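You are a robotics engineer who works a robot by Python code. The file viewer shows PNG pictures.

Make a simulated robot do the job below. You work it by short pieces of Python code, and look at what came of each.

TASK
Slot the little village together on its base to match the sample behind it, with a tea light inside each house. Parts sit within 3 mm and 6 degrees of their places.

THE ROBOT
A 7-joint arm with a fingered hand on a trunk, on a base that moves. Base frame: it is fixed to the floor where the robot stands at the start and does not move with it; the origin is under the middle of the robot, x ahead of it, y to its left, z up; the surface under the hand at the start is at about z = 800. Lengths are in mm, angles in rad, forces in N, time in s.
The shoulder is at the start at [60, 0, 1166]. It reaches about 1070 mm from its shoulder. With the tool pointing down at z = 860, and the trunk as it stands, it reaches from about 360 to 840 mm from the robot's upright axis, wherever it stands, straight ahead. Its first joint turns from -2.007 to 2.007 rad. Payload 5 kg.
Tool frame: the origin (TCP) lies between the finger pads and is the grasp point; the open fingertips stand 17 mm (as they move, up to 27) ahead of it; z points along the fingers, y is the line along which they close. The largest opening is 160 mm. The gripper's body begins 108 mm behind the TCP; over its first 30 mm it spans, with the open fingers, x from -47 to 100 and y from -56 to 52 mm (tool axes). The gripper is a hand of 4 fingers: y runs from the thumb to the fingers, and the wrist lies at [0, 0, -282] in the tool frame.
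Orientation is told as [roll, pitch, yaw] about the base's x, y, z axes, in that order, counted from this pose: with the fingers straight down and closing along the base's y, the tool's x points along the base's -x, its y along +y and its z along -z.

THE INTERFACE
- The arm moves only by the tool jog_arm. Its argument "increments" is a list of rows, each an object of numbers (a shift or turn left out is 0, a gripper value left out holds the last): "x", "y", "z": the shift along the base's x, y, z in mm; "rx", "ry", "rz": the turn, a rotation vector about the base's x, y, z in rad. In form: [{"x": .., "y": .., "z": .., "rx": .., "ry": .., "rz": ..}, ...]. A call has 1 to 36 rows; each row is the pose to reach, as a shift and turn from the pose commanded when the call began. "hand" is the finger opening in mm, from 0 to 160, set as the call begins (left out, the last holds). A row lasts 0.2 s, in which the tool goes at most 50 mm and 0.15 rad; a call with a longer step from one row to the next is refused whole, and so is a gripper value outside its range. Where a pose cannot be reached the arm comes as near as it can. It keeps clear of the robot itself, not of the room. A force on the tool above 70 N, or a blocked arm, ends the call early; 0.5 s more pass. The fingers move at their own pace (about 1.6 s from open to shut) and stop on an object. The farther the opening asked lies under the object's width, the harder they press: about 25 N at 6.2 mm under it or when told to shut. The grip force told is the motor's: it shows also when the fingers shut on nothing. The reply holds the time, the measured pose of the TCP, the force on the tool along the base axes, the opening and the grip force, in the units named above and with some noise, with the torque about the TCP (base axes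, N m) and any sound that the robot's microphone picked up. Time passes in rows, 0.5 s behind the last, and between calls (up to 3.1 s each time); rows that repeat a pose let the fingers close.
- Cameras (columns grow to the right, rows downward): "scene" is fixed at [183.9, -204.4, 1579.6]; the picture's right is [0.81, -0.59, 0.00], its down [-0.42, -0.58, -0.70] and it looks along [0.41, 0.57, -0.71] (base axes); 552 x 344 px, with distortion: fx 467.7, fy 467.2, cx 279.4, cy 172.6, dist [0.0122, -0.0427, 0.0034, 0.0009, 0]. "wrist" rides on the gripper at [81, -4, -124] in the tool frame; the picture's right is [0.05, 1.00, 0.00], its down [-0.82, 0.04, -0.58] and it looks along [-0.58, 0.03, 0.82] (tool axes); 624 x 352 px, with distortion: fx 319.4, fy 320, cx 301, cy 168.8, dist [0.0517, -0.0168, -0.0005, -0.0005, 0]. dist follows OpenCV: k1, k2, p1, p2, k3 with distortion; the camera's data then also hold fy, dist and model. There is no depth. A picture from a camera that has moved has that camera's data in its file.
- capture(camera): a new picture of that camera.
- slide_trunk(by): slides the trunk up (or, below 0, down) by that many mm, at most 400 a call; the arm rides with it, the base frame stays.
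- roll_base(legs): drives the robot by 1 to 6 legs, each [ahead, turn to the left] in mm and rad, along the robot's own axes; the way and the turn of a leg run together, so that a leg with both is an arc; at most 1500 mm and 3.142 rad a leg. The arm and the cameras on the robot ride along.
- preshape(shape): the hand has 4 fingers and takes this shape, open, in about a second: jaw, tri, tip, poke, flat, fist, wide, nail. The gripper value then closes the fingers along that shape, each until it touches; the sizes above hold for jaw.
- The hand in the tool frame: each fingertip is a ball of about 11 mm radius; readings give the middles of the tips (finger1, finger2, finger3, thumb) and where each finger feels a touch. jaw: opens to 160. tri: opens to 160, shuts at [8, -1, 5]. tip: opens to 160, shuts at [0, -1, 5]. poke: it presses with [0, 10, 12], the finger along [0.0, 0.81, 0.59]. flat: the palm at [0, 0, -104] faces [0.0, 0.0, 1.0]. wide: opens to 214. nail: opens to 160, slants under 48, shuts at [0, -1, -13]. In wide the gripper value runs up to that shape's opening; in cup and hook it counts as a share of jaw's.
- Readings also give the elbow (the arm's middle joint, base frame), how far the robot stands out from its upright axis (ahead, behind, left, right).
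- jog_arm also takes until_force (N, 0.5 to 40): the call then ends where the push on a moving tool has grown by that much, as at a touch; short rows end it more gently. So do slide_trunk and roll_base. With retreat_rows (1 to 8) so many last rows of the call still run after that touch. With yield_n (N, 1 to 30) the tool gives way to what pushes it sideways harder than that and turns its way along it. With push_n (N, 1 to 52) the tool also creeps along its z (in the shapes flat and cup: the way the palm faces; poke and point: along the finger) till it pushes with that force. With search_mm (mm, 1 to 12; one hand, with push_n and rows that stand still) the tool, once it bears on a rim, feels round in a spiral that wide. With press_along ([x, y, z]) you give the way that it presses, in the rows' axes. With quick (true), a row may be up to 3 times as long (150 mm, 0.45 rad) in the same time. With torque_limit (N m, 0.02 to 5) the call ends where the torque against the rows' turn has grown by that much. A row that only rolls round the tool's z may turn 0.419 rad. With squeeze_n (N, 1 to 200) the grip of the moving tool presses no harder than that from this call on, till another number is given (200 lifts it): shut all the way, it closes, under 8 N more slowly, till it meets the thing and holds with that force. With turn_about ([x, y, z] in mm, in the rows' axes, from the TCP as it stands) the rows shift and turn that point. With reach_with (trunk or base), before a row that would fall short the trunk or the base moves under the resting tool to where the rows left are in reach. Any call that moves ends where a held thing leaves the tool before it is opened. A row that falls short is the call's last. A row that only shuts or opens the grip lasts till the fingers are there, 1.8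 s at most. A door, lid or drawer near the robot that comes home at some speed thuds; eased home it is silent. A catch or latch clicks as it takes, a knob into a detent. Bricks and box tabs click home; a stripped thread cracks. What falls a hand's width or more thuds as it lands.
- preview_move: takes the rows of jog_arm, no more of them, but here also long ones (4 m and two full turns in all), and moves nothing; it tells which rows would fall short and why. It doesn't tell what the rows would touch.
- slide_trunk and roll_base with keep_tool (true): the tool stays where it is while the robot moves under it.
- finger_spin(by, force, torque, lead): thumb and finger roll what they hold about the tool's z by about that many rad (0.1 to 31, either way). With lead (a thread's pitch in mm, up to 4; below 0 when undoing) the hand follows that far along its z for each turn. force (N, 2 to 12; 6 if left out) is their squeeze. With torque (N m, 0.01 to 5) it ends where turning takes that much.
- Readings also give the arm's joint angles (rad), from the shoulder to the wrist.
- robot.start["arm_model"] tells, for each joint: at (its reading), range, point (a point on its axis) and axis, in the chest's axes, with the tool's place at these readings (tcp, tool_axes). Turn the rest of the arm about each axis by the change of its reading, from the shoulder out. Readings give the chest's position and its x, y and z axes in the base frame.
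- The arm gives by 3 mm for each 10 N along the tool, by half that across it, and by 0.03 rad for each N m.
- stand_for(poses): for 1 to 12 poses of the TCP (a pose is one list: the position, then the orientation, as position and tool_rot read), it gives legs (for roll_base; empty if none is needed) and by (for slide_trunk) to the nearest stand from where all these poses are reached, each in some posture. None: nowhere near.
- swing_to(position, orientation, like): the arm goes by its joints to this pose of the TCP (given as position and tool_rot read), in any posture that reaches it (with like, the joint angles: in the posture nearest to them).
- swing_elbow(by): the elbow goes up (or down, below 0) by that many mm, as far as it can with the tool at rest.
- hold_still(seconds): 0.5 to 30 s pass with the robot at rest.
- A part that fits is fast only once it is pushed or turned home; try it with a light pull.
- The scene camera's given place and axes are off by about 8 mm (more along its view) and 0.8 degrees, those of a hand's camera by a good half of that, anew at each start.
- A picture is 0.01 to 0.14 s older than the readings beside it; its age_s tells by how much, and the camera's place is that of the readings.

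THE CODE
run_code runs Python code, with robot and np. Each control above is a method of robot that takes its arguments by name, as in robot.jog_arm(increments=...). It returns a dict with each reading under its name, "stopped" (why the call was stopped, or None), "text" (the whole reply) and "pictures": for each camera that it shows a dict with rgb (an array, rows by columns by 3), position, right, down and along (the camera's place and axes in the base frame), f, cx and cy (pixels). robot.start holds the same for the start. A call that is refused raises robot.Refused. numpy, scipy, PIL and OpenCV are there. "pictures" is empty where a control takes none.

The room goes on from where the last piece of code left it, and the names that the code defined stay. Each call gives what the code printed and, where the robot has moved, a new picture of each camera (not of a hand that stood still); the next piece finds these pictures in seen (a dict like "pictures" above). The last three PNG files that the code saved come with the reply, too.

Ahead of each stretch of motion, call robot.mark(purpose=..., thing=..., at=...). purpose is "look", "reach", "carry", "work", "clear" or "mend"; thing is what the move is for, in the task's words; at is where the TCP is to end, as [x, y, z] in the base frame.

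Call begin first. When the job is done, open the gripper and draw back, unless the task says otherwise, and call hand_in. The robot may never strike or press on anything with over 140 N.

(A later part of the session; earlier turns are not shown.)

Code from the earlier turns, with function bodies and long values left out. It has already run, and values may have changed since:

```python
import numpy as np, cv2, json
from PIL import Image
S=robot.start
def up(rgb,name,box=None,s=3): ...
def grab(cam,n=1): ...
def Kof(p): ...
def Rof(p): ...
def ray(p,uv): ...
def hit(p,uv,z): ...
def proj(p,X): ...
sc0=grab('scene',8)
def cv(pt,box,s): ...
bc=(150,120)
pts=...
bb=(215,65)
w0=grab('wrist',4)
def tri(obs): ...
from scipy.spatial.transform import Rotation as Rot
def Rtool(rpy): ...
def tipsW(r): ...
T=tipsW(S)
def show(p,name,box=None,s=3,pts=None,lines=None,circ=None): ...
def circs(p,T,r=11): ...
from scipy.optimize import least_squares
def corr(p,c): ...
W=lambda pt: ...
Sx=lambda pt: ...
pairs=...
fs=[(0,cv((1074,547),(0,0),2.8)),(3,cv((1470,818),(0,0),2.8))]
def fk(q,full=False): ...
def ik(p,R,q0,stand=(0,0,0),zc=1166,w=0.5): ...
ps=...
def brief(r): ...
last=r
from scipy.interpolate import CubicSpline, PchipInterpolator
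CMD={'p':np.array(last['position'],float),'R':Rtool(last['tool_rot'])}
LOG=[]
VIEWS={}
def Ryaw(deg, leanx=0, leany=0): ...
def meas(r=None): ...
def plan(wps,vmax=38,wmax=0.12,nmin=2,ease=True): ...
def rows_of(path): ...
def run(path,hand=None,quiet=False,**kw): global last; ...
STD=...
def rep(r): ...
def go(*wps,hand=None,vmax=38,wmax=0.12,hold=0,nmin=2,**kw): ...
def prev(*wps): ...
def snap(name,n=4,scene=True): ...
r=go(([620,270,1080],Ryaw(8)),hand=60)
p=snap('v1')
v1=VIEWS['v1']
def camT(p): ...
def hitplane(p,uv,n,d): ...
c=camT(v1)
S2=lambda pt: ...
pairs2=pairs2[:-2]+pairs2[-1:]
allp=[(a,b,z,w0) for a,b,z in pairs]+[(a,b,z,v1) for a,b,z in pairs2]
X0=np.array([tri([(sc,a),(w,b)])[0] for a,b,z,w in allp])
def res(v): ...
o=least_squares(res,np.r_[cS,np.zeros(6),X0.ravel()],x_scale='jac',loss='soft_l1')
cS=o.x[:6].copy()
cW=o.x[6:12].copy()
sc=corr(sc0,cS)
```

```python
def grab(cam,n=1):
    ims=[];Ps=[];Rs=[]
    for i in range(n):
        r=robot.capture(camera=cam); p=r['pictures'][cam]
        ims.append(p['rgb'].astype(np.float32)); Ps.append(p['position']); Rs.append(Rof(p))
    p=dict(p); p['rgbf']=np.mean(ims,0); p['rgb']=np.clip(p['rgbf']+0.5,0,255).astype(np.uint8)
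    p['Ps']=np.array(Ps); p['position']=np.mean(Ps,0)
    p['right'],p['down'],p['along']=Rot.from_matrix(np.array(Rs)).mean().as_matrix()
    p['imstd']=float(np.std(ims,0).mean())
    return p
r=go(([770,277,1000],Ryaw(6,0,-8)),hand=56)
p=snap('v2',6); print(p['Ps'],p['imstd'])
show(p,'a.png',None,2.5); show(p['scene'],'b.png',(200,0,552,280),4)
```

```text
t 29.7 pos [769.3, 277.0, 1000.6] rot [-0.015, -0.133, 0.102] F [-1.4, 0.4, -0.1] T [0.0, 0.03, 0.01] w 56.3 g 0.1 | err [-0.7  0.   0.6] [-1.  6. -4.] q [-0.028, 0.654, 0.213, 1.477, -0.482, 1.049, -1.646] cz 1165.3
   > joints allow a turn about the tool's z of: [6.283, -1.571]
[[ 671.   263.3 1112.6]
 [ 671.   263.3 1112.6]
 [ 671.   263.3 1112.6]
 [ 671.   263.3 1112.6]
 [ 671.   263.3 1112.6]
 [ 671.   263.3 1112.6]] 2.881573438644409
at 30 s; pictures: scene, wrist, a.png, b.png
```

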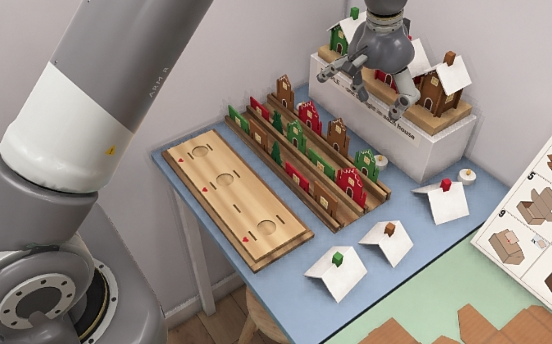

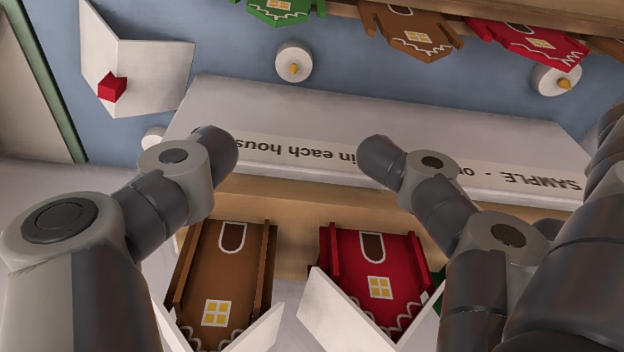

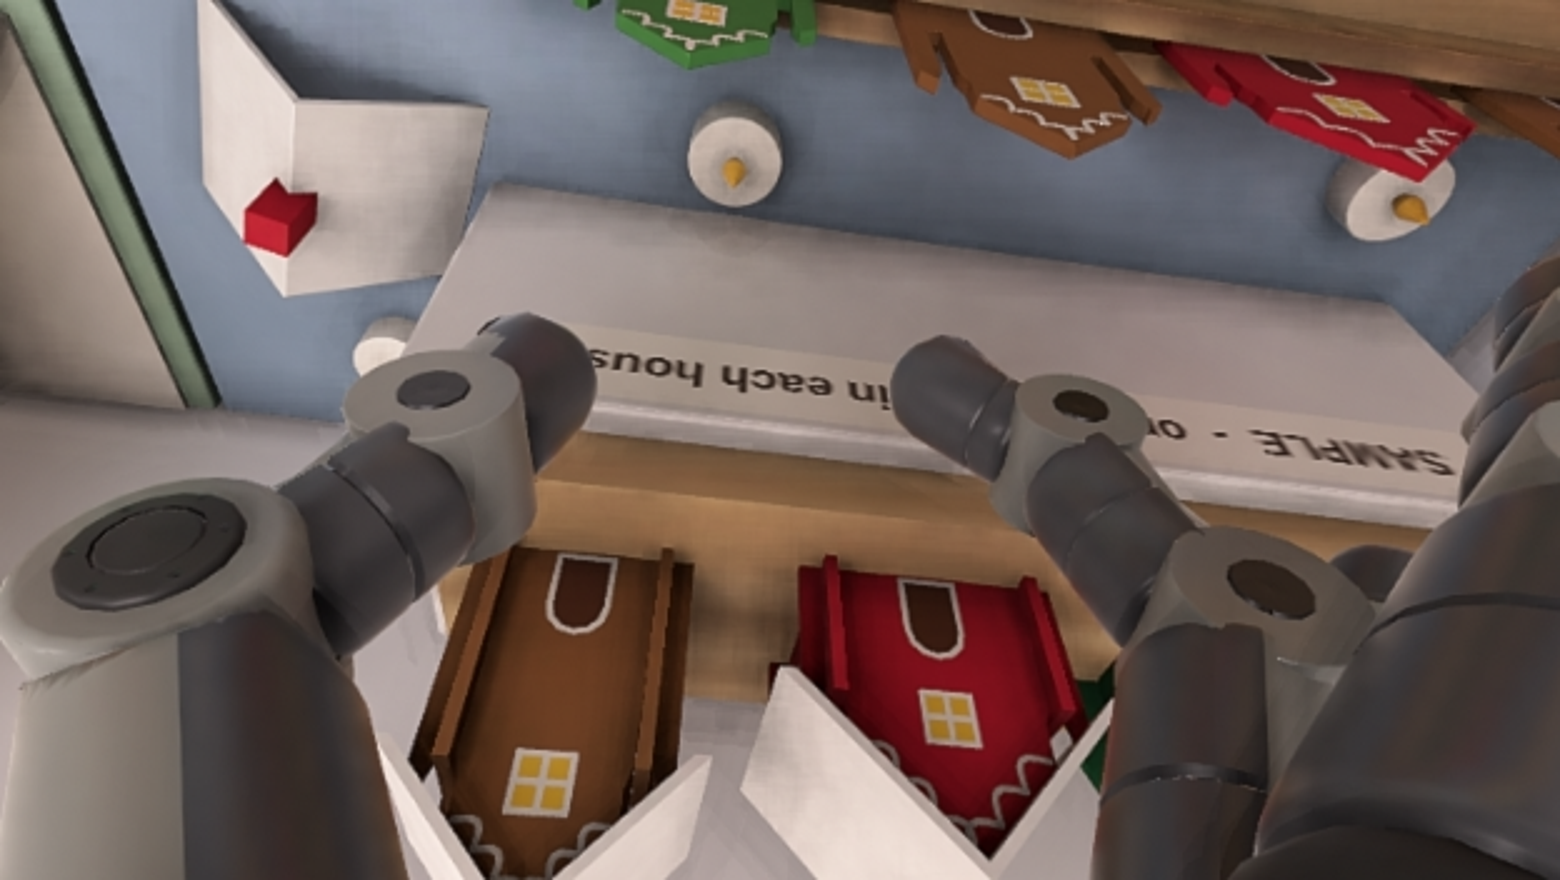

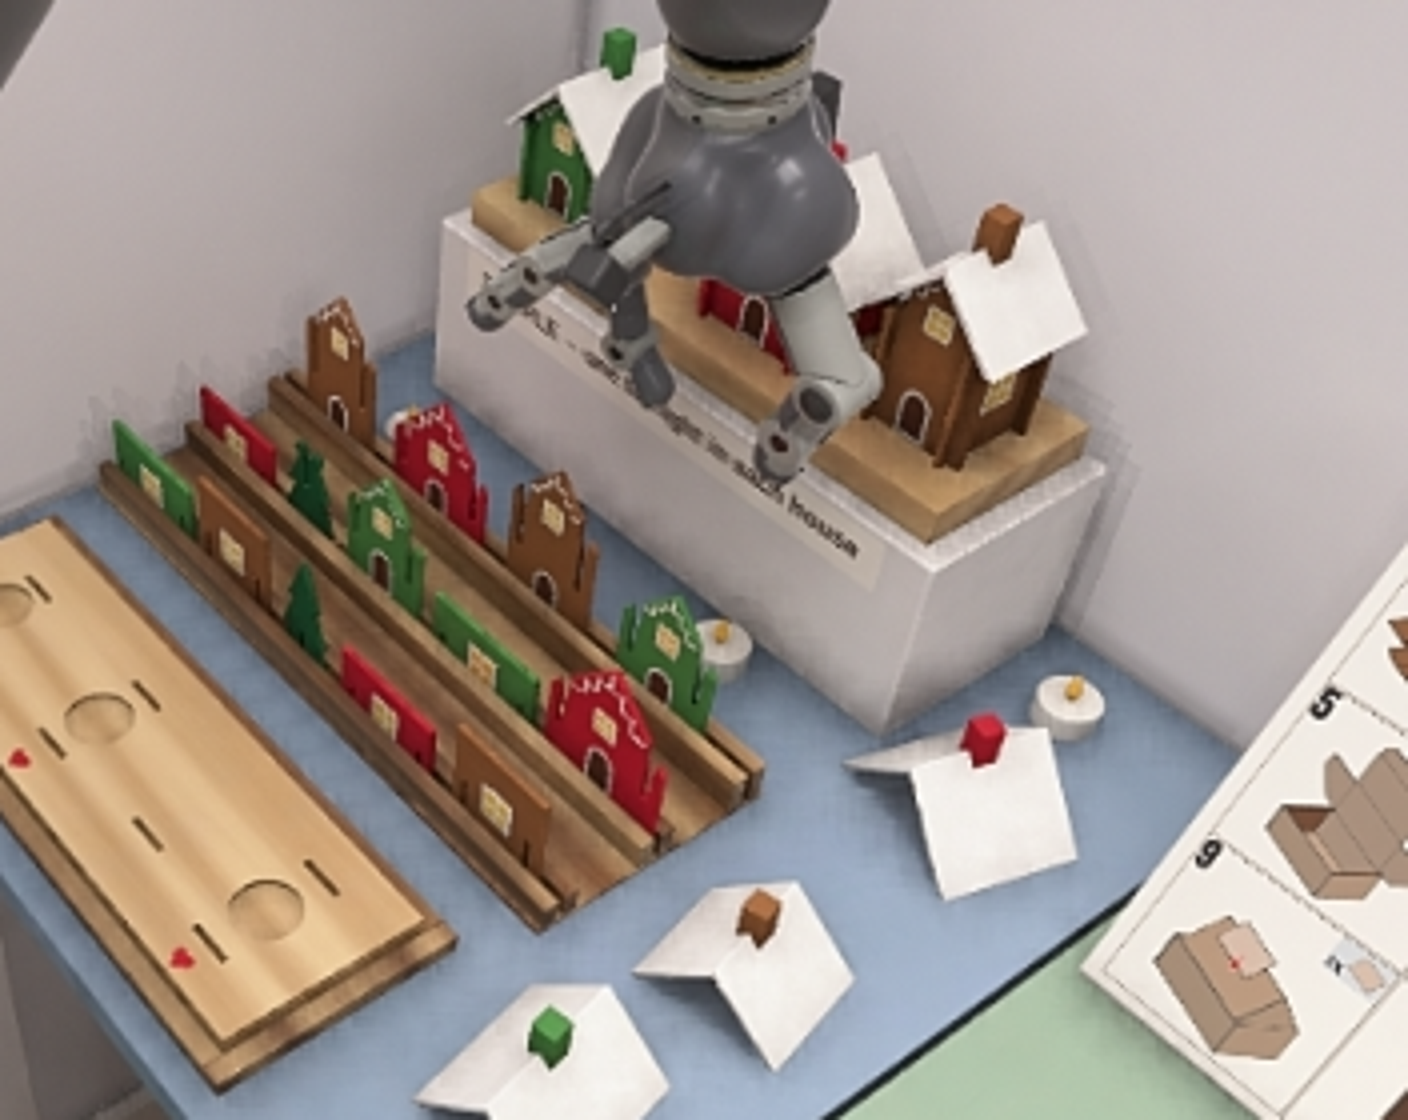

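```python
OBS={}; ZP={}
def ob(name,view,uv,sig=0.6): OBS.setdefault(name,{})[view]=(np.array(uv,float),sig)
for i,(a,b,z) in enumerate(pairs):
    ob(f'p{i}','scene',a,0.8); ob(f'p{i}','w0',b,0.8)
    if z: ZP[f'p{i}']=z
nm=['pedtop','flame2','p1','p5','p7','brA','brB','rdM','grM','gwF','rwF','rwN1','rwN2','bwN1','bwN2','gwM1','gwM2','smpc','treeF']
for n,(a,b,z) in zip(nm,pairs2):
    if n not in OBS: ob(n,'scene',a,0.9)
    ob(n,'v1',b,0.9)
ob('pedR','v2',W((497,181)));ob('pedR','scene',S2((885,735)));ob('pedR','w0',W((1055,500)));ZP['pedR']=800
ob('pedL','v2',W((1390,302)));ob('pedL','scene',S2((437,385)));ZP['pedL']=800
ob('pedB','w0',W((1007,630)),1);ob('pedB','scene',S2((1045,635)));ZP['pedB']=800
ob('tl2','v2',W((735,160)));ob('tl2','v1',W((695,417)));ob('tl2','scene',S2((720,640)))
ob('tl1','v2',W((1400,198)));ob('tl1','scene',S2((410,426)),1.5)
ob('tl3','w0',W((963,599)));ob('tl3','scene',S2((1068,699)));ob('tl3','v2',W((391,361)),1.5)
ob('grB','v2',W((692,68)));ob('grB','v1',W((672,406)));ob('grB','scene',S2((680,596)),0.9)
ob('brB','v2',W((1073,157)))
ob('rdB','v2',W((1426,181)));ob('rdB','scene',S2((447,404)),0.9)
ob('p11','v2',W((487,107)));ob('p10','v2',W((203,183)));ob('p9','v1',W((360,311)))
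ob('rr1','v2',W((297,98)));ob('rr1','scene',S2((913,768)));ob('rr1','w0',W((1022,484)),1)
ob('rr2','v2',W((287,296)));ob('rr2','scene',S2((1047,729)));ob('rr2','w0',W((957,574)))
VIEWS['scene']=sc0
def bundle(verbose=True):
    global cS,cW,PT,VC
    names=[n for n in OBS if len(OBS[n])>1 or n in ZP]
    vs=sorted({v for n in names for v in OBS[n]}-{'scene'})
    def cams(v):
        C={'scene':corr(sc0,v[:6])}
        for i,k in enumerate(vs): C[k]=corr(VIEWS[k],v[6:12]+v[12+6*i:18+6*i])
        return C
    v0=np.r_[cS,cW,np.zeros(6*len(vs))]; C=cams(v0); nv=len(v0)
    X0=[tri([(C[k],u) for k,(u,s) in OBS[n].items()])[0] if len(OBS[n])>1 else hit(C[list(OBS[n])[0]],list(OBS[n].values())[0][0],ZP[n])[0] for n in names]
    idx={k:[i for i,n in enumerate(names) if k in OBS[n]] for k in C}
    U={k:np.array([OBS[names[i]][k][0] for i in idx[k]]) for k in C}; SG={k:np.array([OBS[names[i]][k][1] for i in idx[k]]) for k in C}
    def res(v):
        C=cams(v); X=v[nv+1:].reshape(-1,3); r=[]
        for k in C: r.append(((proj(C[k],X[idx[k]])-U[k])/SG[k][:,None]).ravel())
        r.append([(X[i,2]-ZP[n]-v[nv])/1.0 for i,n in enumerate(names) if n in ZP]); r.append([v[nv]/8])
        for i,u in fs: r.append((proj(C['scene'],T[i])[0]-u)/2)
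        r+= [v[:3]/8,v[3:6]/0.014,v[6:9]/3,v[9:12]/0.006,(v[12:nv].reshape(-1,6)/[.4,.4,.4,.0013,.0013,.0013]).ravel()]
        return np.concatenate(r)
    o=least_squares(res,np.r_[v0,0,np.ravel(X0)],x_scale='jac',loss='soft_l1')
    cS=o.x[:6].copy(); cW=o.x[6:12].copy(); PT=dict(zip(names,o.x[nv+1:].reshape(-1,3))); VC=cams(o.x)
    cov=np.linalg.inv(o.jac.T@o.jac); sd=np.sqrt(np.diag(cov))
    k6=np.array([1,1,1,1e3,1e3,1e3])
    print('cS',cS*k6,'cW',cW*k6,'sd',sd[6:12]*k6,'dz',o.x[nv],sd[nv],'cost',o.cost)
    if verbose:
        for i,n in enumerate(names): print(n,PT[n],sd[nv+1+3*i:nv+4+3*i],{k:np.round(proj(VC[k],PT[n])[0]-u,1).tolist() for k,(u,s) in OBS[n].items()})
bundle()
print('wall back',hit(VC['v2'],[W((217,407)),W((340,424))],800),hit(VC['w0'],[W((845,632)),W((1000,632))],800))
print('rail',hit(VC['v2'],[W((820,38)),W((890,47)),W((1160,88))],822),hit(VC['scene'],[S2((763,793)),S2((541,931))],800))
print('tl dia',np.linalg.norm(np.diff(hit(VC['v2'],[W((689,157)),W((782,163))],PT['tl2'][2]),axis=0)))
```

```text
cS [  2.    7.5  -0.8 -21.   -6.3  -3.9] cW [ 2.7 -1.4 -1.  -4.7  1.7  4.9] sd [2.6 2.5 2.8 4.4 3.4 3.4] dz 0.20147371337955916 3.102540490377787 cost 31.503077010996204
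p0 [540.6 113.9 858.9] [ 4.   4.8 10.5] {'scene': [0.6, 1.4], 'w0': [0.6, 0.1]}
p1 [666.5 108.8 854.7] [3.1 2.6 3.4] {'scene': [0.1, 0.7], 'w0': [0.5, -0.3], 'v1': [-0.2, 0.5]}
p2 [559.6 202.  807.4] [4.  5.4 9.1] {'scene': [0.2, 0.7], 'w0': [0.3, 0.2]}
p3 [600.6 186.9 800.2] [3.  2.9 3.3] {'scene': [-0.3, 0.1], 'w0': [-0.1, 0.2]}
p4 [522.3 267.  820.8] [3.3 5.4 7.4] {'scene': [-0.0, -0.3], 'w0': [-0.1, -0.1]}
p5 [639.2  59.7 803. ] [3.1 2.6 3.2] {'scene': [-0.1, -0.5], 'w0': [-0.1, -0.1], 'v1': [-0.2, 0.0]}
p6 [710.7  73.8 803.1] [3.8 2.8 3.3] {'scene': [1.1, -0.6], 'w0': [0.2, -0.9]}
p7 [621.6 140.5 803.3] [3.  2.6 3.2] {'scene': [-0.2, 0.2], 'w0': [0.0, -0.2], 'v1': [-0.1, 0.4]}
p8 [592.7  82.8 803.1] [3.1 2.7 3.3] {'scene': [0.3, -0.5], 'w0': [-0.1, -0.4]}
p9 [782.5  82.5 803. ] [3.4 2.7 3.2] {'scene': [-1.1, -0.2], 'w0': [-0.2, 0.2], 'v1': [-0.1, 0.1]}
p10 [860.   59.8 803.1] [3.4 2.8 3.1] {'scene': [-0.0, -0.3], 'w0': [-0.3, 0.9], 'v2': [0.1, -0.2]}
p11 [808.9 177.  802.7] [3.2 2.7 3.2] {'scene': [-1.1, -0.1], 'w0': [0.2, 0.7], 'v2': [-0.2, 0.0]}
p12 [804.3  12.9 803.2] [3.8 2.8 3.3] {'scene': [-0.4, 0.0], 'w0': [-0.3, 0.3]}
pedtop [839.5 178.3 928.9] [4.2 2.8 4. ] {'scene': [0.2, -0.4], 'v1': [0.0, -0.3]}
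flame2 [807.9 274.6 825.8] [4.8 3.1 5.7] {'scene': [0.1, -0.1], 'v1': [0.0, -0.1]}
brA [742.5 553.1 921.3] [19.3 27.1 25.5] {'scene': [0.3, 0.1], 'v1': [0.1, -0.0]}
brB [746.7 354.9 917.9] [3.3 3.3 4.8] {'scene': [1.3, -0.7], 'v1': [0.7, -0.1], 'v2': [-0.1, -0.1]}
rdM [680.5 233.1 903.9] [3.5 2.7 4.4] {'scene': [0.5, -0.2], 'v1': [0.1, -0.2]}
grM [680.6 422.9 899.4] [4.9 5.4 8.1] {'scene': [-0.7, 0.0], 'v1': [-0.2, 0.2]}
gwF [609.6 606.8 855. ] [3.7 8.9 8.7] {'scene': [0.1, 0.1], 'v1': [0.1, 0.0]}
rwF [676.2 611.  848.7] [ 6.  12.6 12.4] {'scene': [0.2, 0.2], 'v1': [0.1, 0.0]}
rwN1 [612.4 370.8 848.1] [3.3 3.5 6. ] {'scene': [0.1, 0.0], 'v1': [0.0, -0.0]}
rwN2 [610.7 290.  866.1] [3.1 2.8 4.9] {'scene': [0.3, -0.0], 'v1': [0.1, -0.1]}
bwN1 [612.1 271.1 874.3] [3.1 2.7 4.6] {'scene': [-0.0, 0.0], 'v1': [-0.0, 0.0]}
bwN2 [613.6 205.5 878.1] [3.  2.6 4.1] {'scene': [-0.3, 0.1], 'v1': [-0.1, 0.1]}
gwM1 [677.3 371.2 852.9] [4.  3.7 6.6] {'scene': [0.2, -0.0], 'v1': [0.1, -0.1]}
gwM2 [676.3 285.1 858. ] [3.6 2.9 5.1] {'scene': [-0.1, 0.0], 'v1': [-0.0, 0.1]}
smpc [847.4 192.5 956.1] [4.6 2.8 4.4] {'scene': [0.4, -1.6], 'v1': [-0.0, -0.6]}
treeF [614.5 411.9 877.2] [3.4 4.2 6.5] {'scene': [-0.0, -0.0], 'v1': [-0.0, 0.0]}
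pedR [840.2 178.5 801.7] [3.5 2.8 3.6] {'v2': [0.2, 0.4], 'scene': [-1.3, 0.6], 'w0': [-1.8, -0.5]}
pedL [838.6 576.8 800.3] [3.5 4.  3.3] {'v2': [-0.1, 0.0], 'scene': [-0.3, -0.0]}
pedB [982.4 179.7 800.2] [5.  3.4 3.3] {'w0': [0.2, -2.0], 'scene': [0.3, -0.2]}
tl2 [806.1 274.1 820.5] [3.4 2.7 4.1] {'v2': [-0.1, 0.1], 'v1': [0.0, -0.1], 'scene': [-0.1, 0.0]}
tl1 [787.6 536.8 810.9] [ 6.5 13.5 15.1] {'v2': [0.0, 0.0], 'scene': [0.6, 1.0]}
tl3 [930.4 127.9 820.4] [4.  2.9 3.9] {'w0': [0.5, -0.1], 'scene': [0.3, 0.3], 'v2': [-0.2, 0.5]}
grB [745.9 258.  900.6] [3.  2.6 3.7] {'v2': [0.3, -0.0], 'v1': [-0.9, 0.1], 'scene': [0.1, 0.1]}
rdB [745.2 455.6 904.7] [3.9 7.1 7.8] {'v2': [-0.1, -0.0], 'scene': [-0.4, -0.8]}
rr1 [794.6 130.6 850.5] [3.1 2.6 3.3] {'v2': [-0.0, 0.0], 'scene': [-1.1, 0.1], 'w0': [-1.1, 3.4]}
rr2 [876.9 106.8 848.3] [3.4 2.8 3.3] {'v2': [0.1, -0.3], 'scene': [0.8, 0.4], 'w0': [0.6, 0.9]}
wall back [[994.8  24.4 800. ]
 [997.1  84.9 800. ]] [[998.6  43.1 800. ]
 [991.8 175.4 800. ]]
rail [[758.2 297.  822. ]
 [757.5 321.3 822. ]
 [757.2 418.  822. ]] [[759.8 187.9 800. ]
 [602.3 187.2 800. ]]
tl dia 35.52698738392331
at 30 s; pictures: none, as the robot has not moved
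```

```python
sc=VC['scene']; v2=VIEWS['v2']
def enh(p,name,box,s,lo=None,hi=None):
    a=p['rgbf'][box[1]:box[3],box[0]:box[2]]
    lo=np.percentile(a,1) if lo is None else lo; hi=np.percentile(a,99) if hi is None else hi
    b=np.clip((a-lo)/(hi-lo)*255,0,255).astype(np.uint8)
    im=Image.fromarray(b).resize((int(b.shape[1]*s),int(b.shape[0]*s)),Image.BICUBIC); im.save(name)
sc1=grab('scene',10)
enh(sc0,'a.png',(140,0,370,170),6,80,210)
enh(v1,'b.png',(440,0,624,220),6,30,190)
enh(sc1,'c.png',(310,140,430,240),11)
print('table left edge',hit(sc,[(152,153),(222,122),(305,85)],800))
print('corner',hitplane(sc,[(346,10),(345,25)],[1,0,0],997))
print('v1 edge',hit(VC['v1'],[W((1545,20)),W((1462,152)),W((1372,283)),W((1215,510))],800))
print('v2 edge',hit(VC['v2'],[W((1450,358)),W((1530,270))],800))
```

```text
table left edge [[398.7 618.7 800. ]
 [592.3 619.5 800. ]
 [861.1 621.9 800. ]]
corner [[997.  632.4 977.3]
 [997.  630.  935.1]]
v1 edge [[536.6 617.1 800. ]
 [594.6 621.5 800. ]
 [665.  623.1 800. ]
 [831.1 625.6 800. ]]
v2 edge [[863.6 625.7 800. ]
 [814.8 623.5 800. ]]
at 30 s; pictures: a.png, b.png, c.png
```

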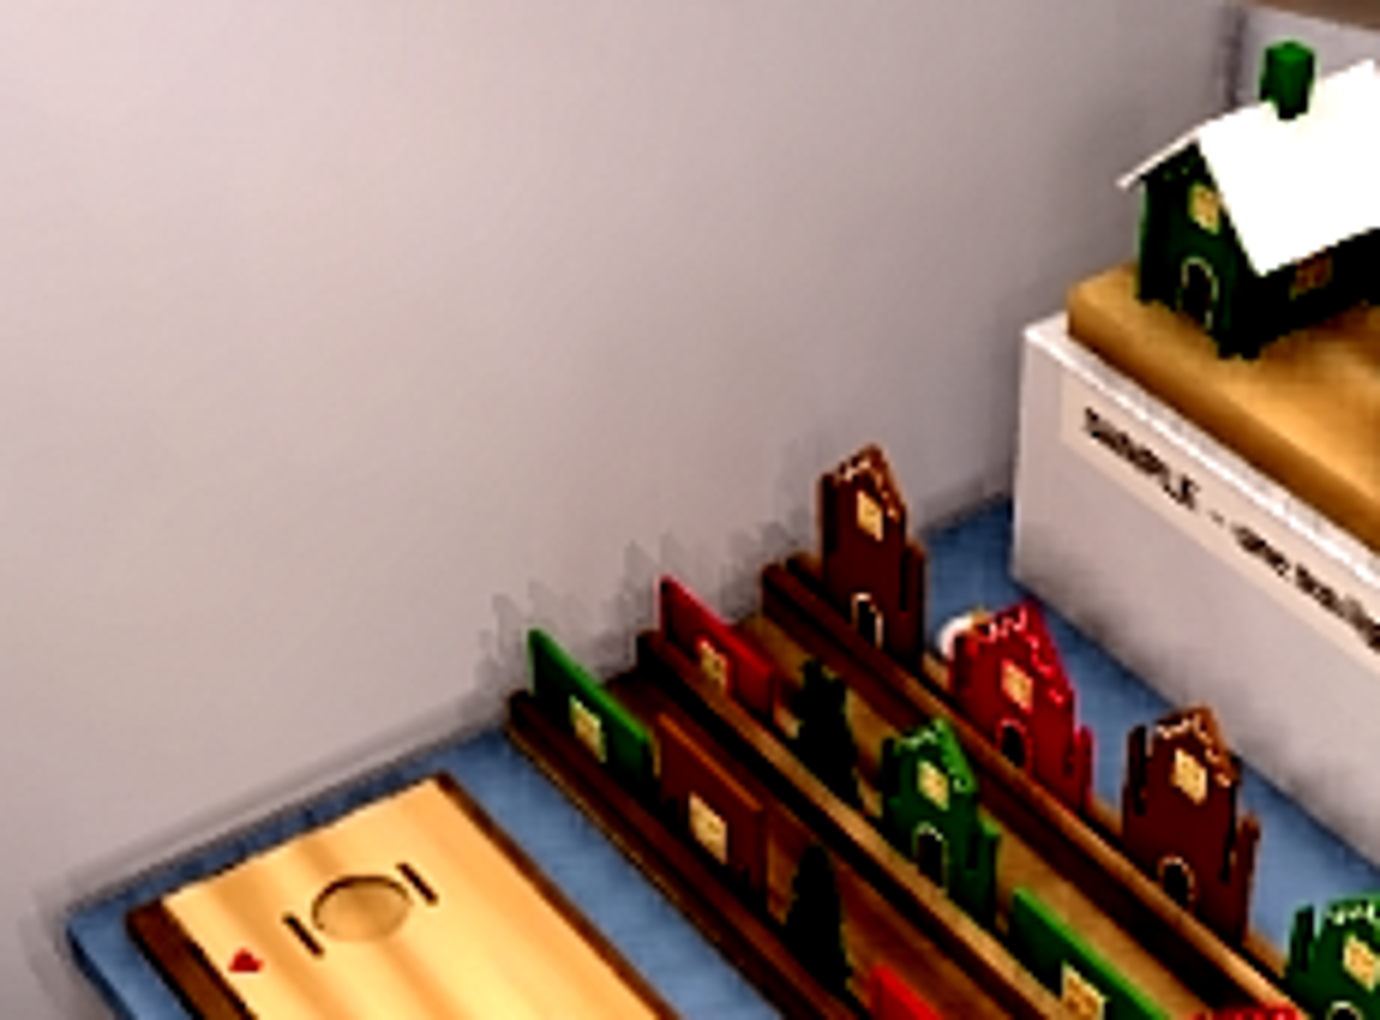

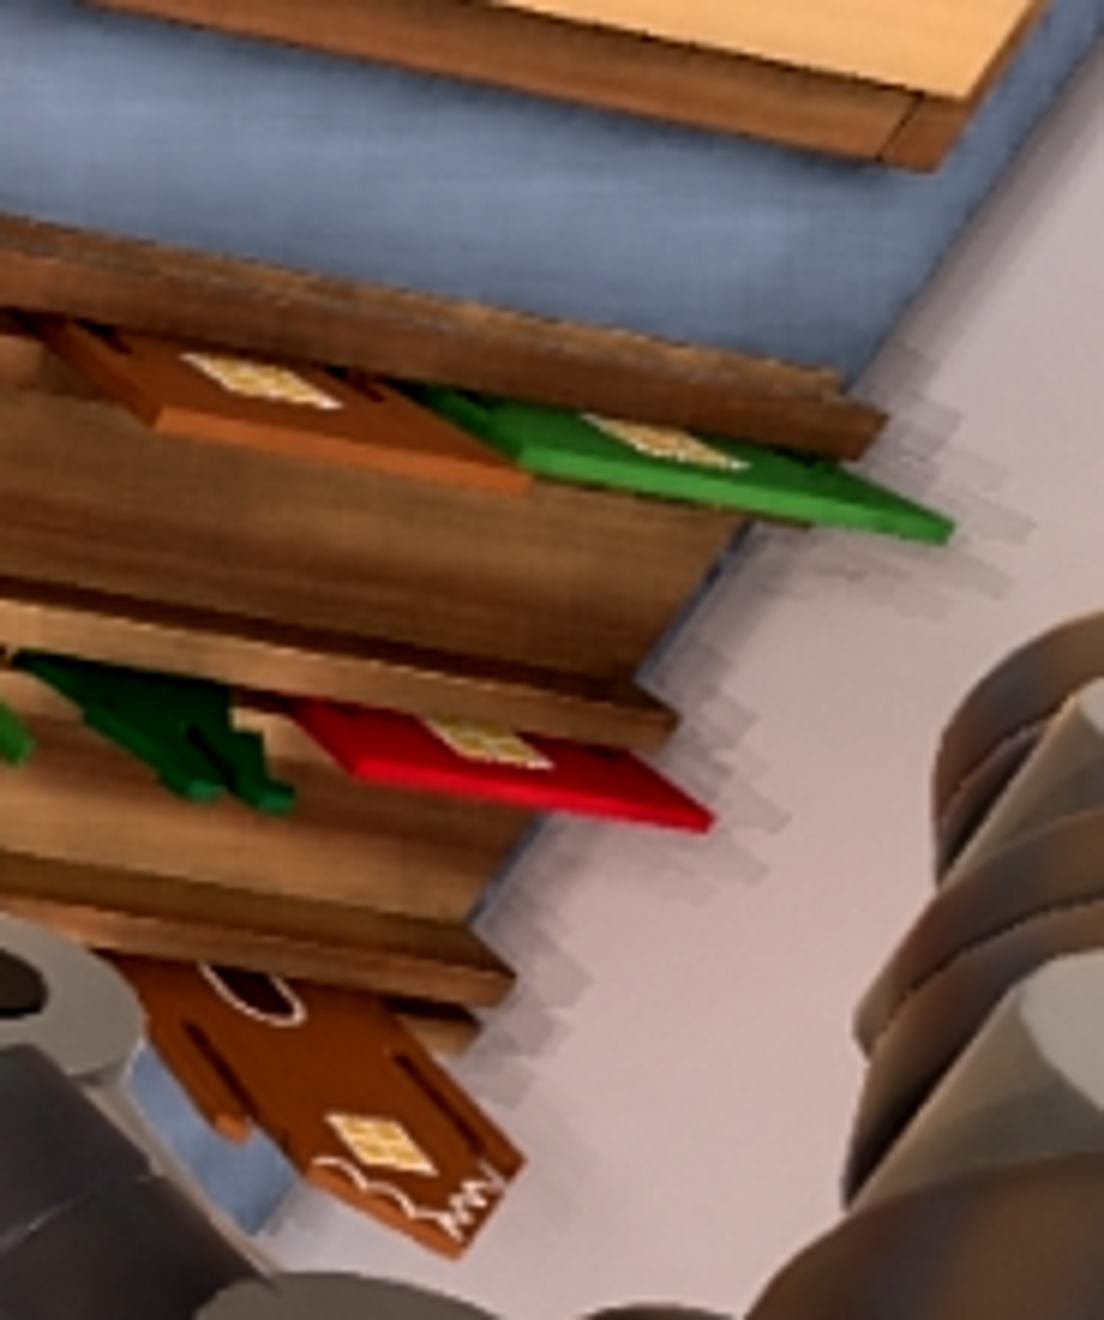

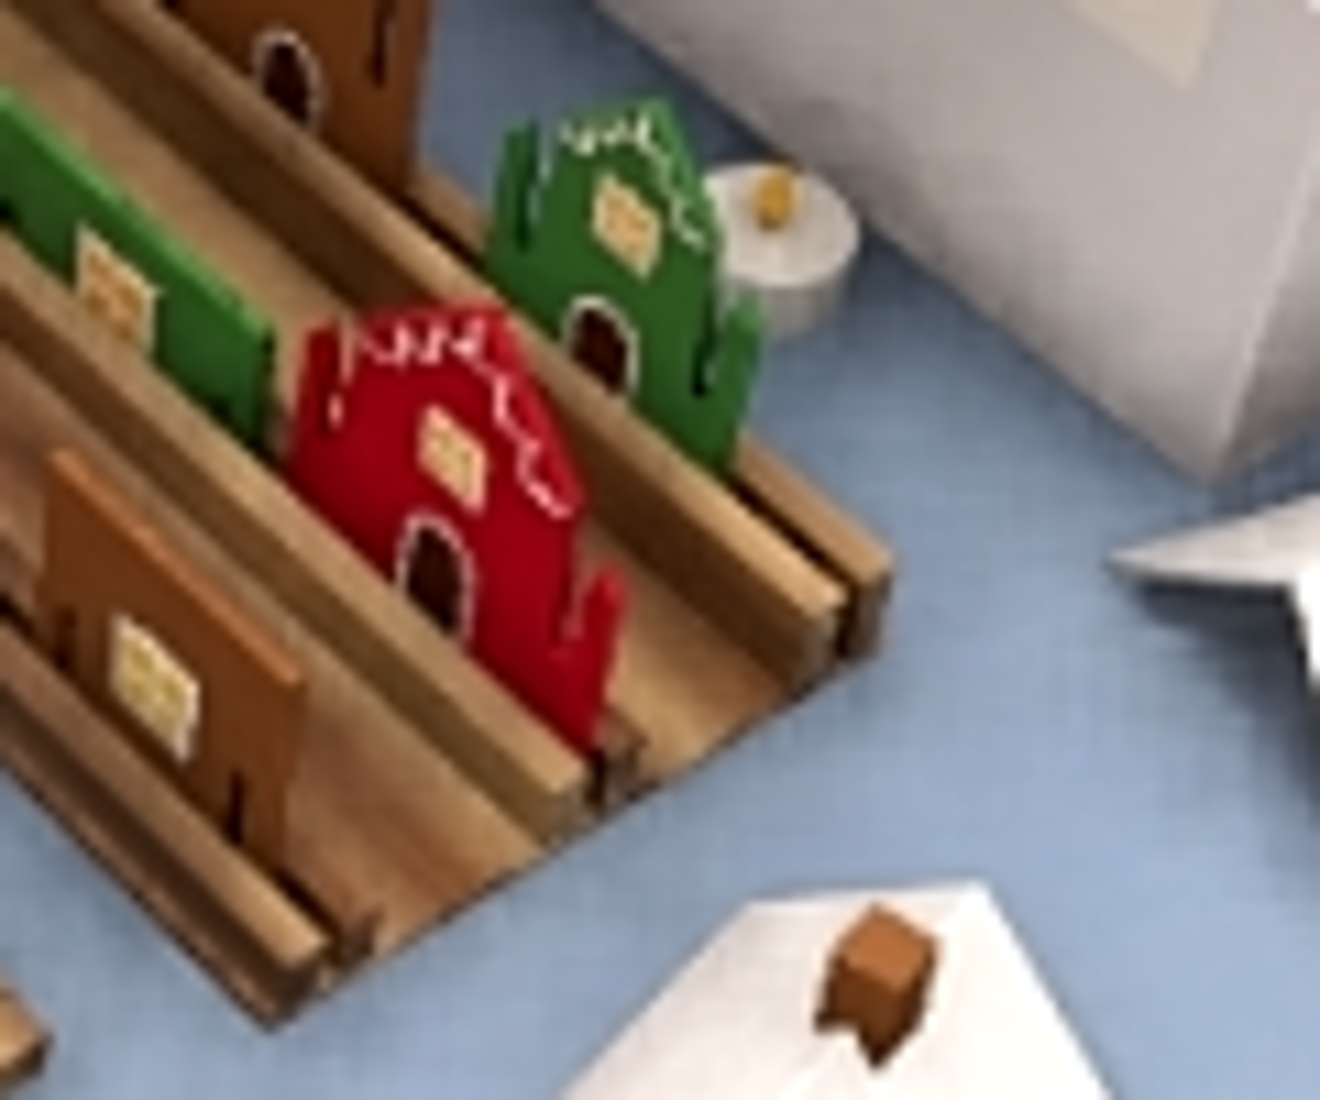

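```python
C11=lambda pt:cv(pt,(310,140),11)
def height(cam,top,bot,z0=800):
    b=hit(cam,bot,z0)[0]; zs=np.arange(z0,z0+150,0.2)
    e=np.linalg.norm(proj(cam,np.c_[np.tile(b[:2],(len(zs),1)),zs])-np.array(top),axis=1); return b,zs[e.argmin()]
print(height(sc,C11((892,562)),C11((876,655))),height(sc,C11((843,608)),C11((828,690))),height(sc,C11((586,790)),C11((578,862)))) 
cT=corr(camT(v1),cW)
def hw(near,far):
    for x in np.arange(8,22,1.0):
        a=hitplane(cT,W(near),[1,0,0],x)[0]; b=hitplane(cT,W(far),[1,0,0],-x)[0]
        print(x,a[1:],b[1:],end=' | ') if abs(a[2]-b[2])<4 else None
    print()
hw((514,385),(532,515)); hw((1027,395),(999,495)); hw((1150,590),(1125,690))
for k,(u,x) in {'f dist':((1092,408),12),'f dist L':((1027,402),12),'f mid':((1283,592),13),'f mid R':((1385,640),13),'t dist':((427,388),13),'t dist L':((338,405),13),'t mid':((147,548),15),'t mid L':((-2,610),15),'t mid R':((305,520),15)}.items(): print(k,hitplane(cT,W(u),[1,0,0],x))
```

```text
(array([755.3, 186.9, 800. ]), np.float64(827.2000000000062)) (array([741.3, 185.9, 800. ]), np.float64(824.2000000000055)) (array([672.6, 182.7, 800. ]), np.float64(821.4000000000049))
13.0 [-35.5 -15.8] [-35.  -17.7] | 14.0 [-35.  -17.3] [-35.4 -16.6] | 15.0 [-34.6 -18.8] [-35.7 -15.5] | 
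10.0 [50.7 -7.7] [ 49.6 -11. ] | 11.0 [50.  -9.3] [50.1 -9.8] | 12.0 [ 49.3 -10.8] [50.7 -8.6] | 
8.0 [ 55.  -50.7] [ 55.4 -54.3] | 9.0 [ 54.3 -51.6] [ 56.  -53.5] | 10.0 [ 53.5 -52.6] [ 56.6 -52.7] | 11.0 [ 52.8 -53.6] [ 57.2 -52. ] | 12.0 [ 52.  -54.5] [ 57.8 -51.2] | 
f dist [[ 12.   59.2 -14. ]]
f dist L [[ 12.   48.7 -13. ]]
f mid [[ 13.   67.8 -54.9]]
f mid R [[ 13.   75.7 -61.8]]
t dist [[ 13.  -48.5 -17.7]]
t dist L [[ 13.  -59.7 -23.3]]
t mid [[ 15.  -66.8 -55.9]]
t mid L [[ 15.  -75.9 -65.3]]
t mid R [[ 15.  -51.9 -50.5]]
at 30 s; pictures: none, as the robot has not moved
```

```python
from scipy.spatial import cKDTree
from matplotlib.path import Path as MPath
def seg(a,b,r0,r1,st=4):
    a=np.array(a,float);b=np.array(b,float);n=max(2,int(np.linalg.norm(b-a)/st)+1);t=np.linspace(0,1,n)[:,None]
    return np.c_[a+(b-a)*t,r0+(r1-r0)*t]
def elbow2(b,d,l1,l2,sg):
    b=np.array(b,float);d=np.array(d,float);D=np.linalg.norm(d-b);u=(d-b)/D;D=min(D,l1+l2-1e-3)
    a=(l1*l1-l2*l2+D*D)/(2*D);hh=np.sqrt(max(l1*l1-a*a,0));n=np.array([u[1],-u[0]])
    return b+a*u+sg*hh*n
def handS(w):
    S_=[];L=[]
    def add(s,l): S_.append(s);L.extend([l]*len(s))
    t=np.array([w/2+10.5,5.5]);d=t+[17,-19.5];b=np.array([38,-101.]);m=elbow2(b,d,54,41.5,1)
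    add(seg([0,*t],[0,*d],11,11),'tipF');add(seg([0,*d],[0,*m],11.5,12),'fing');add(seg([0,*m],[0,*b],12.5,13),'fing')
    t=np.array([-w/2-12,4.2]);d=t+[-7.5,-23];b=np.array([-36,-103.]);m=elbow2(b,d,56,42,-1)
    add(seg([0,*t],[0,*d],11.5,13),'tipT');add(seg([0,*d],[0,*m],14,15.5),'thumb');add(seg([0,*m],[0,*b],16.5,16),'thumb')
    for x in (-30,30): add(seg([x,124.5,-15],[x,38,-101],11,13),'idle')
    for z,hx,y0,y1,r in [(-118,37,-45,42,11),(-135,32,-40,38,17),(-155,30,-36,36,20),(-185,22,-22,22,22),(-230,22,-22,22,22),(-280,25,-25,25,25)]:
        g=[[x,y,z,r] for x in np.linspace(-hx,hx,7) for y in np.linspace(y0,y1,7) if (abs(x/hx)**3+abs((y-(y0+y1)/2)/((y1-y0)/2))**3)<=(1.5 if z>-170 else 1.01)]
        add(np.array(g),'body')
    add(np.array([[83+x,-4+y,-127+z,10] for x in(-8,8) for y in(-10,0,10) for z in(-8,8)]),'cam');add(seg([45,-4,-140],[80,-4,-135],10,10),'cam')
    return np.vstack(S_),np.array(L)
BOX={'table':([398,20,700],[997,622,800]),'table2':([398,-900,700],[997,15,800]),'wallL':([-500,630,0],[1200,700,2500]),'wallB':([998,-900,0],[1100,700,2500]),
'ped':([840,178,800],[983,577,929]),'smpbase':([847,190,929],[975,565,956]),'smp':([868,190,956],[965,570,1085]),
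'rail1':([601,186,800],[623,620,823]),'rail2':([667,186,800],[690,620,824]),'rail3':([733,186,800],[758,620,826]),'base':([425,215,800],[550,592,820]),'frame':([412,202,800],[563,605,812])}
def plate_pts(poly,th=4,st=1.5):
    poly=np.array(poly,float);lo=poly.min(0);hi=poly.max(0)
    g=np.array(np.meshgrid(np.arange(lo[0],hi[0],2.5),np.arange(lo[1],hi[1],2.5))).reshape(2,-1).T
    g=g[MPath(poly).contains_points(g)]
    e=np.vstack([np.linspace(a,b,max(2,int(np.linalg.norm(b-a)/st))) for a,b in zip(poly,np.roll(poly,-1,0))])
    g=np.vstack([g,e]); return np.vstack([np.c_[np.full(len(g),s*th/2),g] for s in(-1,1)])
CLOUD={}
def gpoly(W_,He,Ha): return [(-W_/2,0),(W_/2,0),(W_/2,He),(W_/2-12,He+8),(0,Ha),(-W_/2+12,He+8),(-W_/2,He)]
for n,(x,y,W_,He,Ha) in {'gBrF':(744,551,72,880,920),'gBrM':(744,355,72,880,920),'gRdB':(744,455,88,862,905),'gGrB':(744,258,74,862,901),'gRdM':(678,233,88,862,905),'gGrM':(678,423,74,862,901)}.items():
    CLOUD[n]=plate_pts(gpoly(W_,He-800,Ha-800))+[x,y,800]
for n,(x,y0,y1,H) in {'wGrF':(612,520,607,858),'wRdF':(678,533,611,853),'wRdN':(612,291,371,855),'wBrN':(612,205,272,877),'wBrF':(612,443,511,877),'wGrM':(678,285,371,858)}.items():
    CLOUD[n]=plate_pts([(y0,800),(y1,800),(y1,H),(y0,H)])+[x,0,0]
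for n,(x,y) in {'tree2':(612,411),'tree1':(678,495)}.items(): CLOUD[n]=plate_pts([(-24,820),(24,820),(6,878),(-6,878)])+[x,y,0]
def quad(a,b,c,d,n=40):
    a,b,c,d=map(np.array,(a,b,c,d));u,v=np.meshgrid(np.linspace(0,1,n),np.linspace(0,1,n));u=u.reshape(-1,1);v=v.reshape(-1,1)
    return (1-u)*(1-v)*a+u*(1-v)*b+u*v*c+(1-u)*v*d
CLOUD['roofR']=np.vstack([quad((782,82,803),(860,60,803),(876,107,850),(795,130,850)),quad((809,177,803),(887,154,803),(876,107,850),(795,130,850)),seg((836,118,850),(836,118,868),0,0)[:,:3]])
CLOUD['placard']=np.vstack([quad((804,14,800),(997,14,800),(997,14,1050),(990,14,1050),80),quad((804,14,800),(804,-300,800),(990,-300,1050),(990,14,1050),80)])
_T={}
def clear(p,R,w,skip=(),top=5,ret=False):
    Sx_,L=handS(w); X=Sx_[:,:3]@R.T+p; r=Sx_[:,3]; out=[]
    for n,(lo,hi) in BOX.items():
        if n in skip: continue
        q=np.maximum(np.array(lo)-X,X-np.array(hi)); d=np.linalg.norm(np.maximum(q,0),axis=1)+np.minimum(q.max(1),0)-r; i=d.argmin(); out.append((round(float(d[i]),1),n,str(L[i])))
    for n,c in CLOUD.items():
        if n in skip: continue
        if n not in _T or _T[n][0] is not c: _T[n]=(c,cKDTree(c))
        d=_T[n][1].query(X,distance_upper_bound=120)[0]-r; i=d.argmin(); out.append((round(float(d[i]),1),n,str(L[i])))
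    out.sort(); return out[0][0] if ret else out[:top]
def tcp_for(pinch,R): return np.array(pinch)-R@np.array([0,-1,5.])
best=[]
for ps in (0,2,4,6,8,10):
  for th in (2,4,6,8,10):
    for ro in (0,3,5):
        R=Ryaw(ps,ro,-th); P=tcp_for((806,274,814.5),R); best.append((clear(P,R,50,skip=('table',),ret=True),ps,th,ro))
best.sort(reverse=True); print(best[:8])
_,ps,th,ro=best[0]; R=Ryaw(ps,ro,-th); print(clear(tcp_for((806,274,814.5),R),R,50,top=9))
def showhand(p,cam,name,w,box=None,s=3):
    P,R=meas(p['rd']);Sx_,L=handS(w);X=Sx_[:,:3]@R.T+P
    cc=[(proj(cam,x)[0],r*cam['f']/((x-cam['position'])@cam['along'])) for x,r in zip(X[::3],Sx_[::3,3]) if (x-cam['position'])@cam['along']>40]
    show(cam,name,box,s,circ=cc)
showhand(v2,corr(v2['scene'],cS),'a.png',56,(300,0,450,140),8)
```

```text
Traceback (most recent call last):
  File "code16", line 2, in <module>
    from matplotlib.path import Path as MPath
ModuleNotFoundError: No module named 'matplotlib'
at 30 s; pictures: none, as the robot has not moved
```

```python
def seg(a,b,r0,r1,st=4):
    a=np.array(a,float);b=np.array(b,float);n=max(2,int(np.linalg.norm(b-a)/st)+1);t=np.linspace(0,1,n)[:,None]
    return np.c_[a+(b-a)*t,r0+(r1-r0)*t]
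def elbow2(b,d,l1,l2,sg):
    b=np.array(b,float);d=np.array(d,float);D=np.linalg.norm(d-b);u=(d-b)/D;D=min(D,l1+l2-1e-3)
    a=(l1*l1-l2*l2+D*D)/(2*D);hh=np.sqrt(max(l1*l1-a*a,0));n=np.array([u[1],-u[0]])
    return b+a*u+sg*hh*n
import functools
@functools.lru_cache(None)
def handS(w):
    S_=[];L=[]
    def add(s,l): S_.append(s);L.extend([l]*len(s))
    t=np.array([w/2+10.5,5.5]);d=t+[17,-19.5];b=np.array([38,-101.]);m=elbow2(b,d,54,41.5,1)
    add(seg([0,*t],[0,*d],11,11),'tipF');add(seg([0,*d],[0,*m],11.5,12),'fing');add(seg([0,*m],[0,*b],12.5,13),'fing')
    t=np.array([-w/2-12,4.2]);d=t+[-7.5,-23];b=np.array([-36,-103.]);m=elbow2(b,d,56,42,-1)
    add(seg([0,*t],[0,*d],11.5,13),'tipT');add(seg([0,*d],[0,*m],14,15.5),'thumb');add(seg([0,*m],[0,*b],16.5,16),'thumb')
    for x in (-30,30): add(seg([x,124.5,-15],[x,38,-101],11,13),'idle')
    for z,hx,y0,y1,r in [(-118,37,-45,42,11),(-135,32,-40,38,17),(-155,30,-36,36,20),(-185,22,-22,22,22),(-230,22,-22,22,22),(-280,25,-25,25,25)]:
        g=[[x,y,z,r] for x in np.linspace(-hx,hx,7) for y in np.linspace(y0,y1,7) if (abs(x/hx)**3+abs((y-(y0+y1)/2)/((y1-y0)/2))**3)<=(1.5 if z>-170 else 1.01)]
        add(np.array(g),'body')
    add(np.array([[83+x,-4+y,-127+z,10] for x in(-8,8) for y in(-10,0,10) for z in(-8,8)]),'cam');add(seg([45,-4,-140],[80,-4,-135],10,10),'cam')
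    return np.vstack(S_),np.array(L)
BOX={'table':([398,20,700],[997,622,800]),'table2':([398,-900,700],[997,15,800]),'wallL':([-500,630,0],[1200,700,2500]),'wallB':([998,-900,0],[1100,700,2500]),
'ped':([840,178,800],[983,577,929]),'smpbase':([847,190,929],[975,565,956]),'smp':([868,190,956],[965,570,1085]),
'rail1':([601,186,800],[623,620,823]),'rail2':([667,186,800],[690,620,824]),'rail3':([733,186,800],[758,620,826]),'base':([425,215,800],[550,592,820]),'frame':([412,202,800],[563,605,812])}
def plate_pts(poly,th=4,st=1.5):
    poly=np.array(poly,float);lo=poly.min(0);hi=poly.max(0)
    g=np.array(np.meshgrid(np.arange(lo[0],hi[0],2.5),np.arange(lo[1],hi[1],2.5))).reshape(2,-1).T
    cn=poly.astype(np.float32); g=g[[cv2.pointPolygonTest(cn,(float(a),float(b)),False)>0 for a,b in g]]
    e=np.vstack([np.linspace(a,b,max(2,int(np.linalg.norm(b-a)/st))) for a,b in zip(poly,np.roll(poly,-1,0))])
    g=np.vstack([g,e]); return np.vstack([np.c_[np.full(len(g),s*th/2),g] for s in(-1,1)])
from scipy.spatial import cKDTree
CLOUD={}
def gpoly(W_,He,Ha): return [(-W_/2,0),(W_/2,0),(W_/2,He),(W_/2-12,He+8),(0,Ha),(-W_/2+12,He+8),(-W_/2,He)]
for n,(x,y,W_,He,Ha) in {'gBrF':(744,551,72,880,920),'gBrM':(744,355,72,880,920),'gRdB':(744,455,88,862,905),'gGrB':(744,258,74,862,901),'gRdM':(678,233,88,862,905),'gGrM':(678,423,74,862,901)}.items():
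    CLOUD[n]=plate_pts(gpoly(W_,He-800,Ha-800))+[x,y,800]
for n,(x,y0,y1,H) in {'wGrF':(612,520,607,858),'wRdF':(678,533,611,853),'wRdN':(612,291,371,855),'wBrN':(612,205,272,877),'wBrF':(612,443,511,877),'wGrM':(678,285,371,858)}.items():
    CLOUD[n]=plate_pts([(y0,800),(y1,800),(y1,H),(y0,H)])+[x,0,0]
for n,(x,y) in {'tree2':(612,411),'tree1':(678,495)}.items(): CLOUD[n]=plate_pts([(-24,820),(24,820),(6,878),(-6,878)])+[x,y,0]
def quad(a,b,c,d,n=40):
    a,b,c,d=map(np.array,(a,b,c,d));u,v=np.meshgrid(np.linspace(0,1,n),np.linspace(0,1,n));u=u.reshape(-1,1);v=v.reshape(-1,1)
    return (1-u)*(1-v)*a+u*(1-v)*b+u*v*c+(1-u)*v*d
CLOUD['roofR']=np.vstack([quad((782,82,803),(860,60,803),(876,107,850),(795,130,850)),quad((809,177,803),(887,154,803),(876,107,850),(795,130,850)),seg((836,118,850),(836,118,868),0,0)[:,:3]])
CLOUD['placard']=np.vstack([quad((804,14,800),(997,14,800),(997,14,1050),(990,14,1050),80),quad((804,14,800),(804,-300,800),(990,-300,1050),(990,14,1050),80)])
_T={}
def clear(p,R,w,skip=(),top=5,ret=False):
    Sx_,L=handS(w); X=Sx_[:,:3]@R.T+p; r=Sx_[:,3]; out=[]
    for n,(lo,hi) in BOX.items():
        if n in skip: continue
        q=np.maximum(np.array(lo)-X,X-np.array(hi)); d=np.linalg.norm(np.maximum(q,0),axis=1)+np.minimum(q.max(1),0)-r; i=d.argmin(); out.append((round(float(d[i]),1),n,str(L[i])))
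    for n,c in CLOUD.items():
        if n in skip: continue
        if n not in _T or _T[n][0] is not c: _T[n]=(c,cKDTree(c))
        d=_T[n][1].query(X,distance_upper_bound=60)[0]-r; i=d.argmin(); out.append((round(float(d[i]),1),n,str(L[i])))
    out.sort(); return out[0][0] if ret else out[:top]
def tcp_for(pinch,R): return np.array(pinch)-R@np.array([0,-1,5.])
best=[]
for ps in (0,2,4,6,8,10):
  for th in (2,4,6,8,10):
    for ro in (0,3,5):
        R=Ryaw(ps,ro,-th); P=tcp_for((806,274,814.5),R); best.append((clear(P,R,50,skip=('table',),ret=True),ps,th,ro))
best.sort(reverse=True); print(best[:8])
_,ps,th,ro=best[0]; R=Ryaw(ps,ro,-th); print(clear(tcp_for((806,274,814.5),R),R,50,top=9))
def showhand(p,cam,name,w,box=None,s=3):
    P,R=meas(p['rd']);Sx_,L=handS(w);X=Sx_[:,:3]@R.T+P
    cc=[(proj(cam,x)[0],r*cam['f']/((x-cam['position'])@cam['along'])) for x,r in zip(X[::3],Sx_[::3,3]) if (x-cam['position'])@cam['along']>40]
    show(cam,name,box,s,circ=cc)
showhand(v2,corr(v2['scene'],cS),'a.png',56,(300,0,450,140),8)
```

```text
[(2.2, 4, 8, 5), (1.9, 4, 6, 3), (1.8, 2, 10, 5), (1.7, 2, 10, 3), (1.2, 2, 8, 5), (1.1, 4, 6, 5), (0.9, 2, 8, 3), (0.7, 6, 6, 5)]
[(1.0, 'table', 'tipT'), (2.2, 'gBrM', 'idle'), (3.9, 'rail3', 'idle'), (4.8, 'ped', 'body'), (8.3, 'smpbase', 'body'), (13.1, 'gRdB', 'idle'), (19.0, 'gRdM', 'cam'), (19.2, 'gGrB', 'body'), (30.9, 'smp', 'body')]
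at 30 s; pictures: a.png
```

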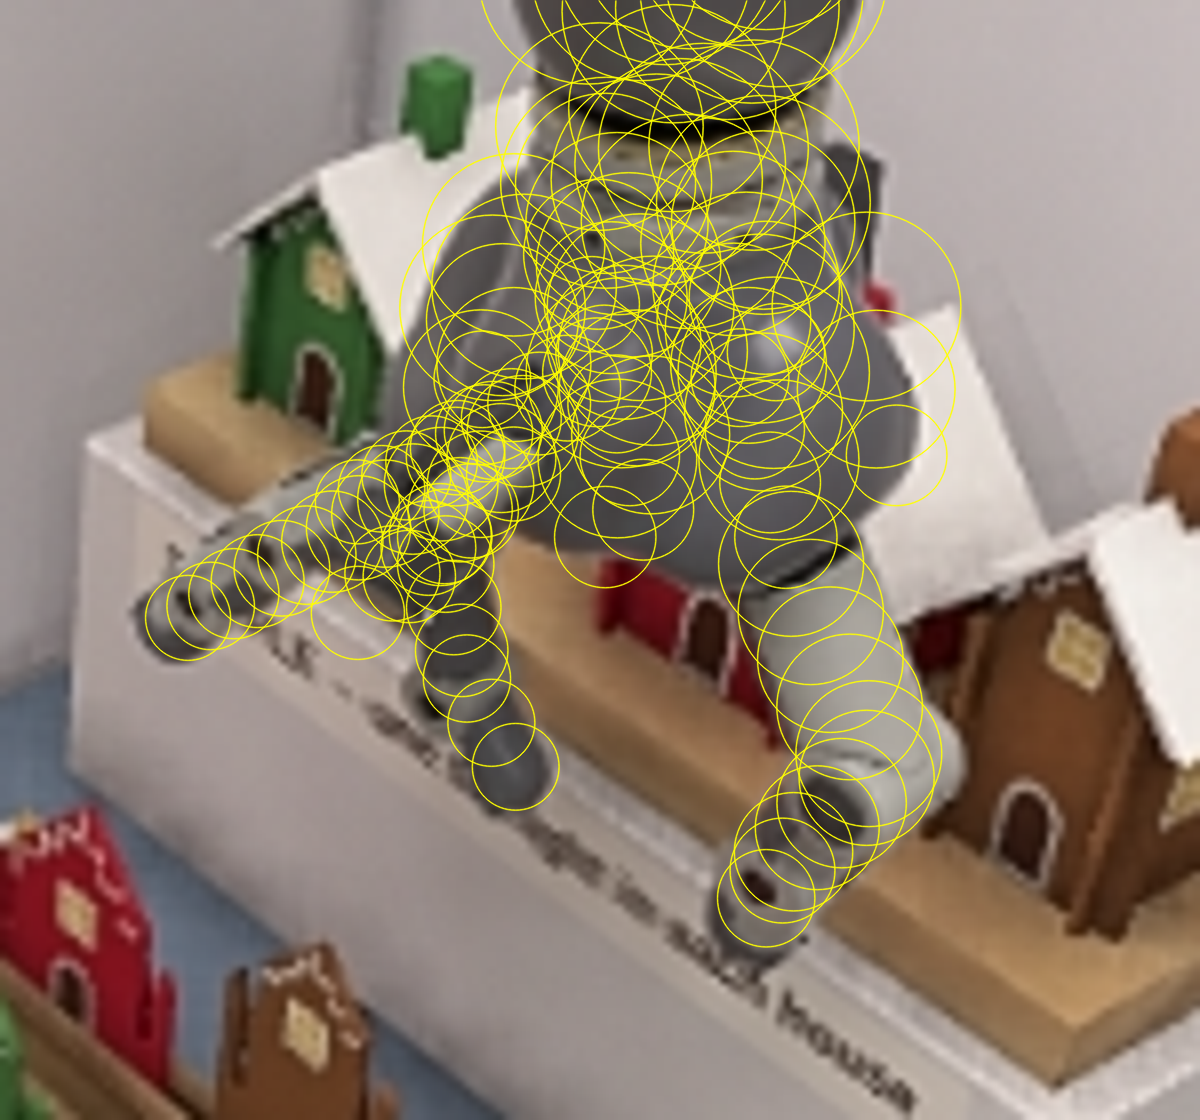

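```python
c2=VC['v2']
for k,v in pts.items(): print(k,hit(sc,cv(v,bc,8),820)[0],end='; ')
print()
enh(v2,'a.png',(340,0,480,75),11,10,150)
enh(v2,'b.png',(150,205,460,352),5,5,150)
enh(v1,'c.png',(205,0,460,195),6,10,200)
print(hit(c2,[W(u) for u in [(520,548),(667,550),(694,564),(831,557),(799,567),(1030,579),(1050,592)]],956))
```

```text
A1a [461.5 551.  820. ]; A1b [461.6 525.5 820. ]; A2a [511.9 551.  820. ]; A2b [511.5 524.9 820. ]; Ac [486.4 538.2 820. ]; B1a [457.3 440.1 820. ]; B1b [456.9 414.4 820. ]; B2a [517.8 440.6 820. ]; B2b [517.1 414.3 820. ]; Bc [486.7 427.7 820. ]; Ta [465.9 355.6 820. ]; Tb [465.3 329.7 820. ]; C1a [454.5 279.4 820. ]; C1b [454.1 252.6 820. ]; C2a [522.5 280.4 820. ]; C2b [522.7 253.5 820. ]; Cc [487.7 266.6 820. ]; c1 [425.5 588.3 820. ]; c2 [547.2 589.1 820. ]; c3 [548.4 216.1 820. ]; c4 [428.3 215.9 820. ]; 
[[880.  220.2 956. ]
 [873.4 266.  956. ]
 [879.1 275.2 956. ]
 [868.1 317.7 956. ]
 [875.  308.7 956. ]
 [868.1 383.1 956. ]
 [873.7 392.1 956. ]]
at 30 s; pictures: a.png, b.png, c.png
```

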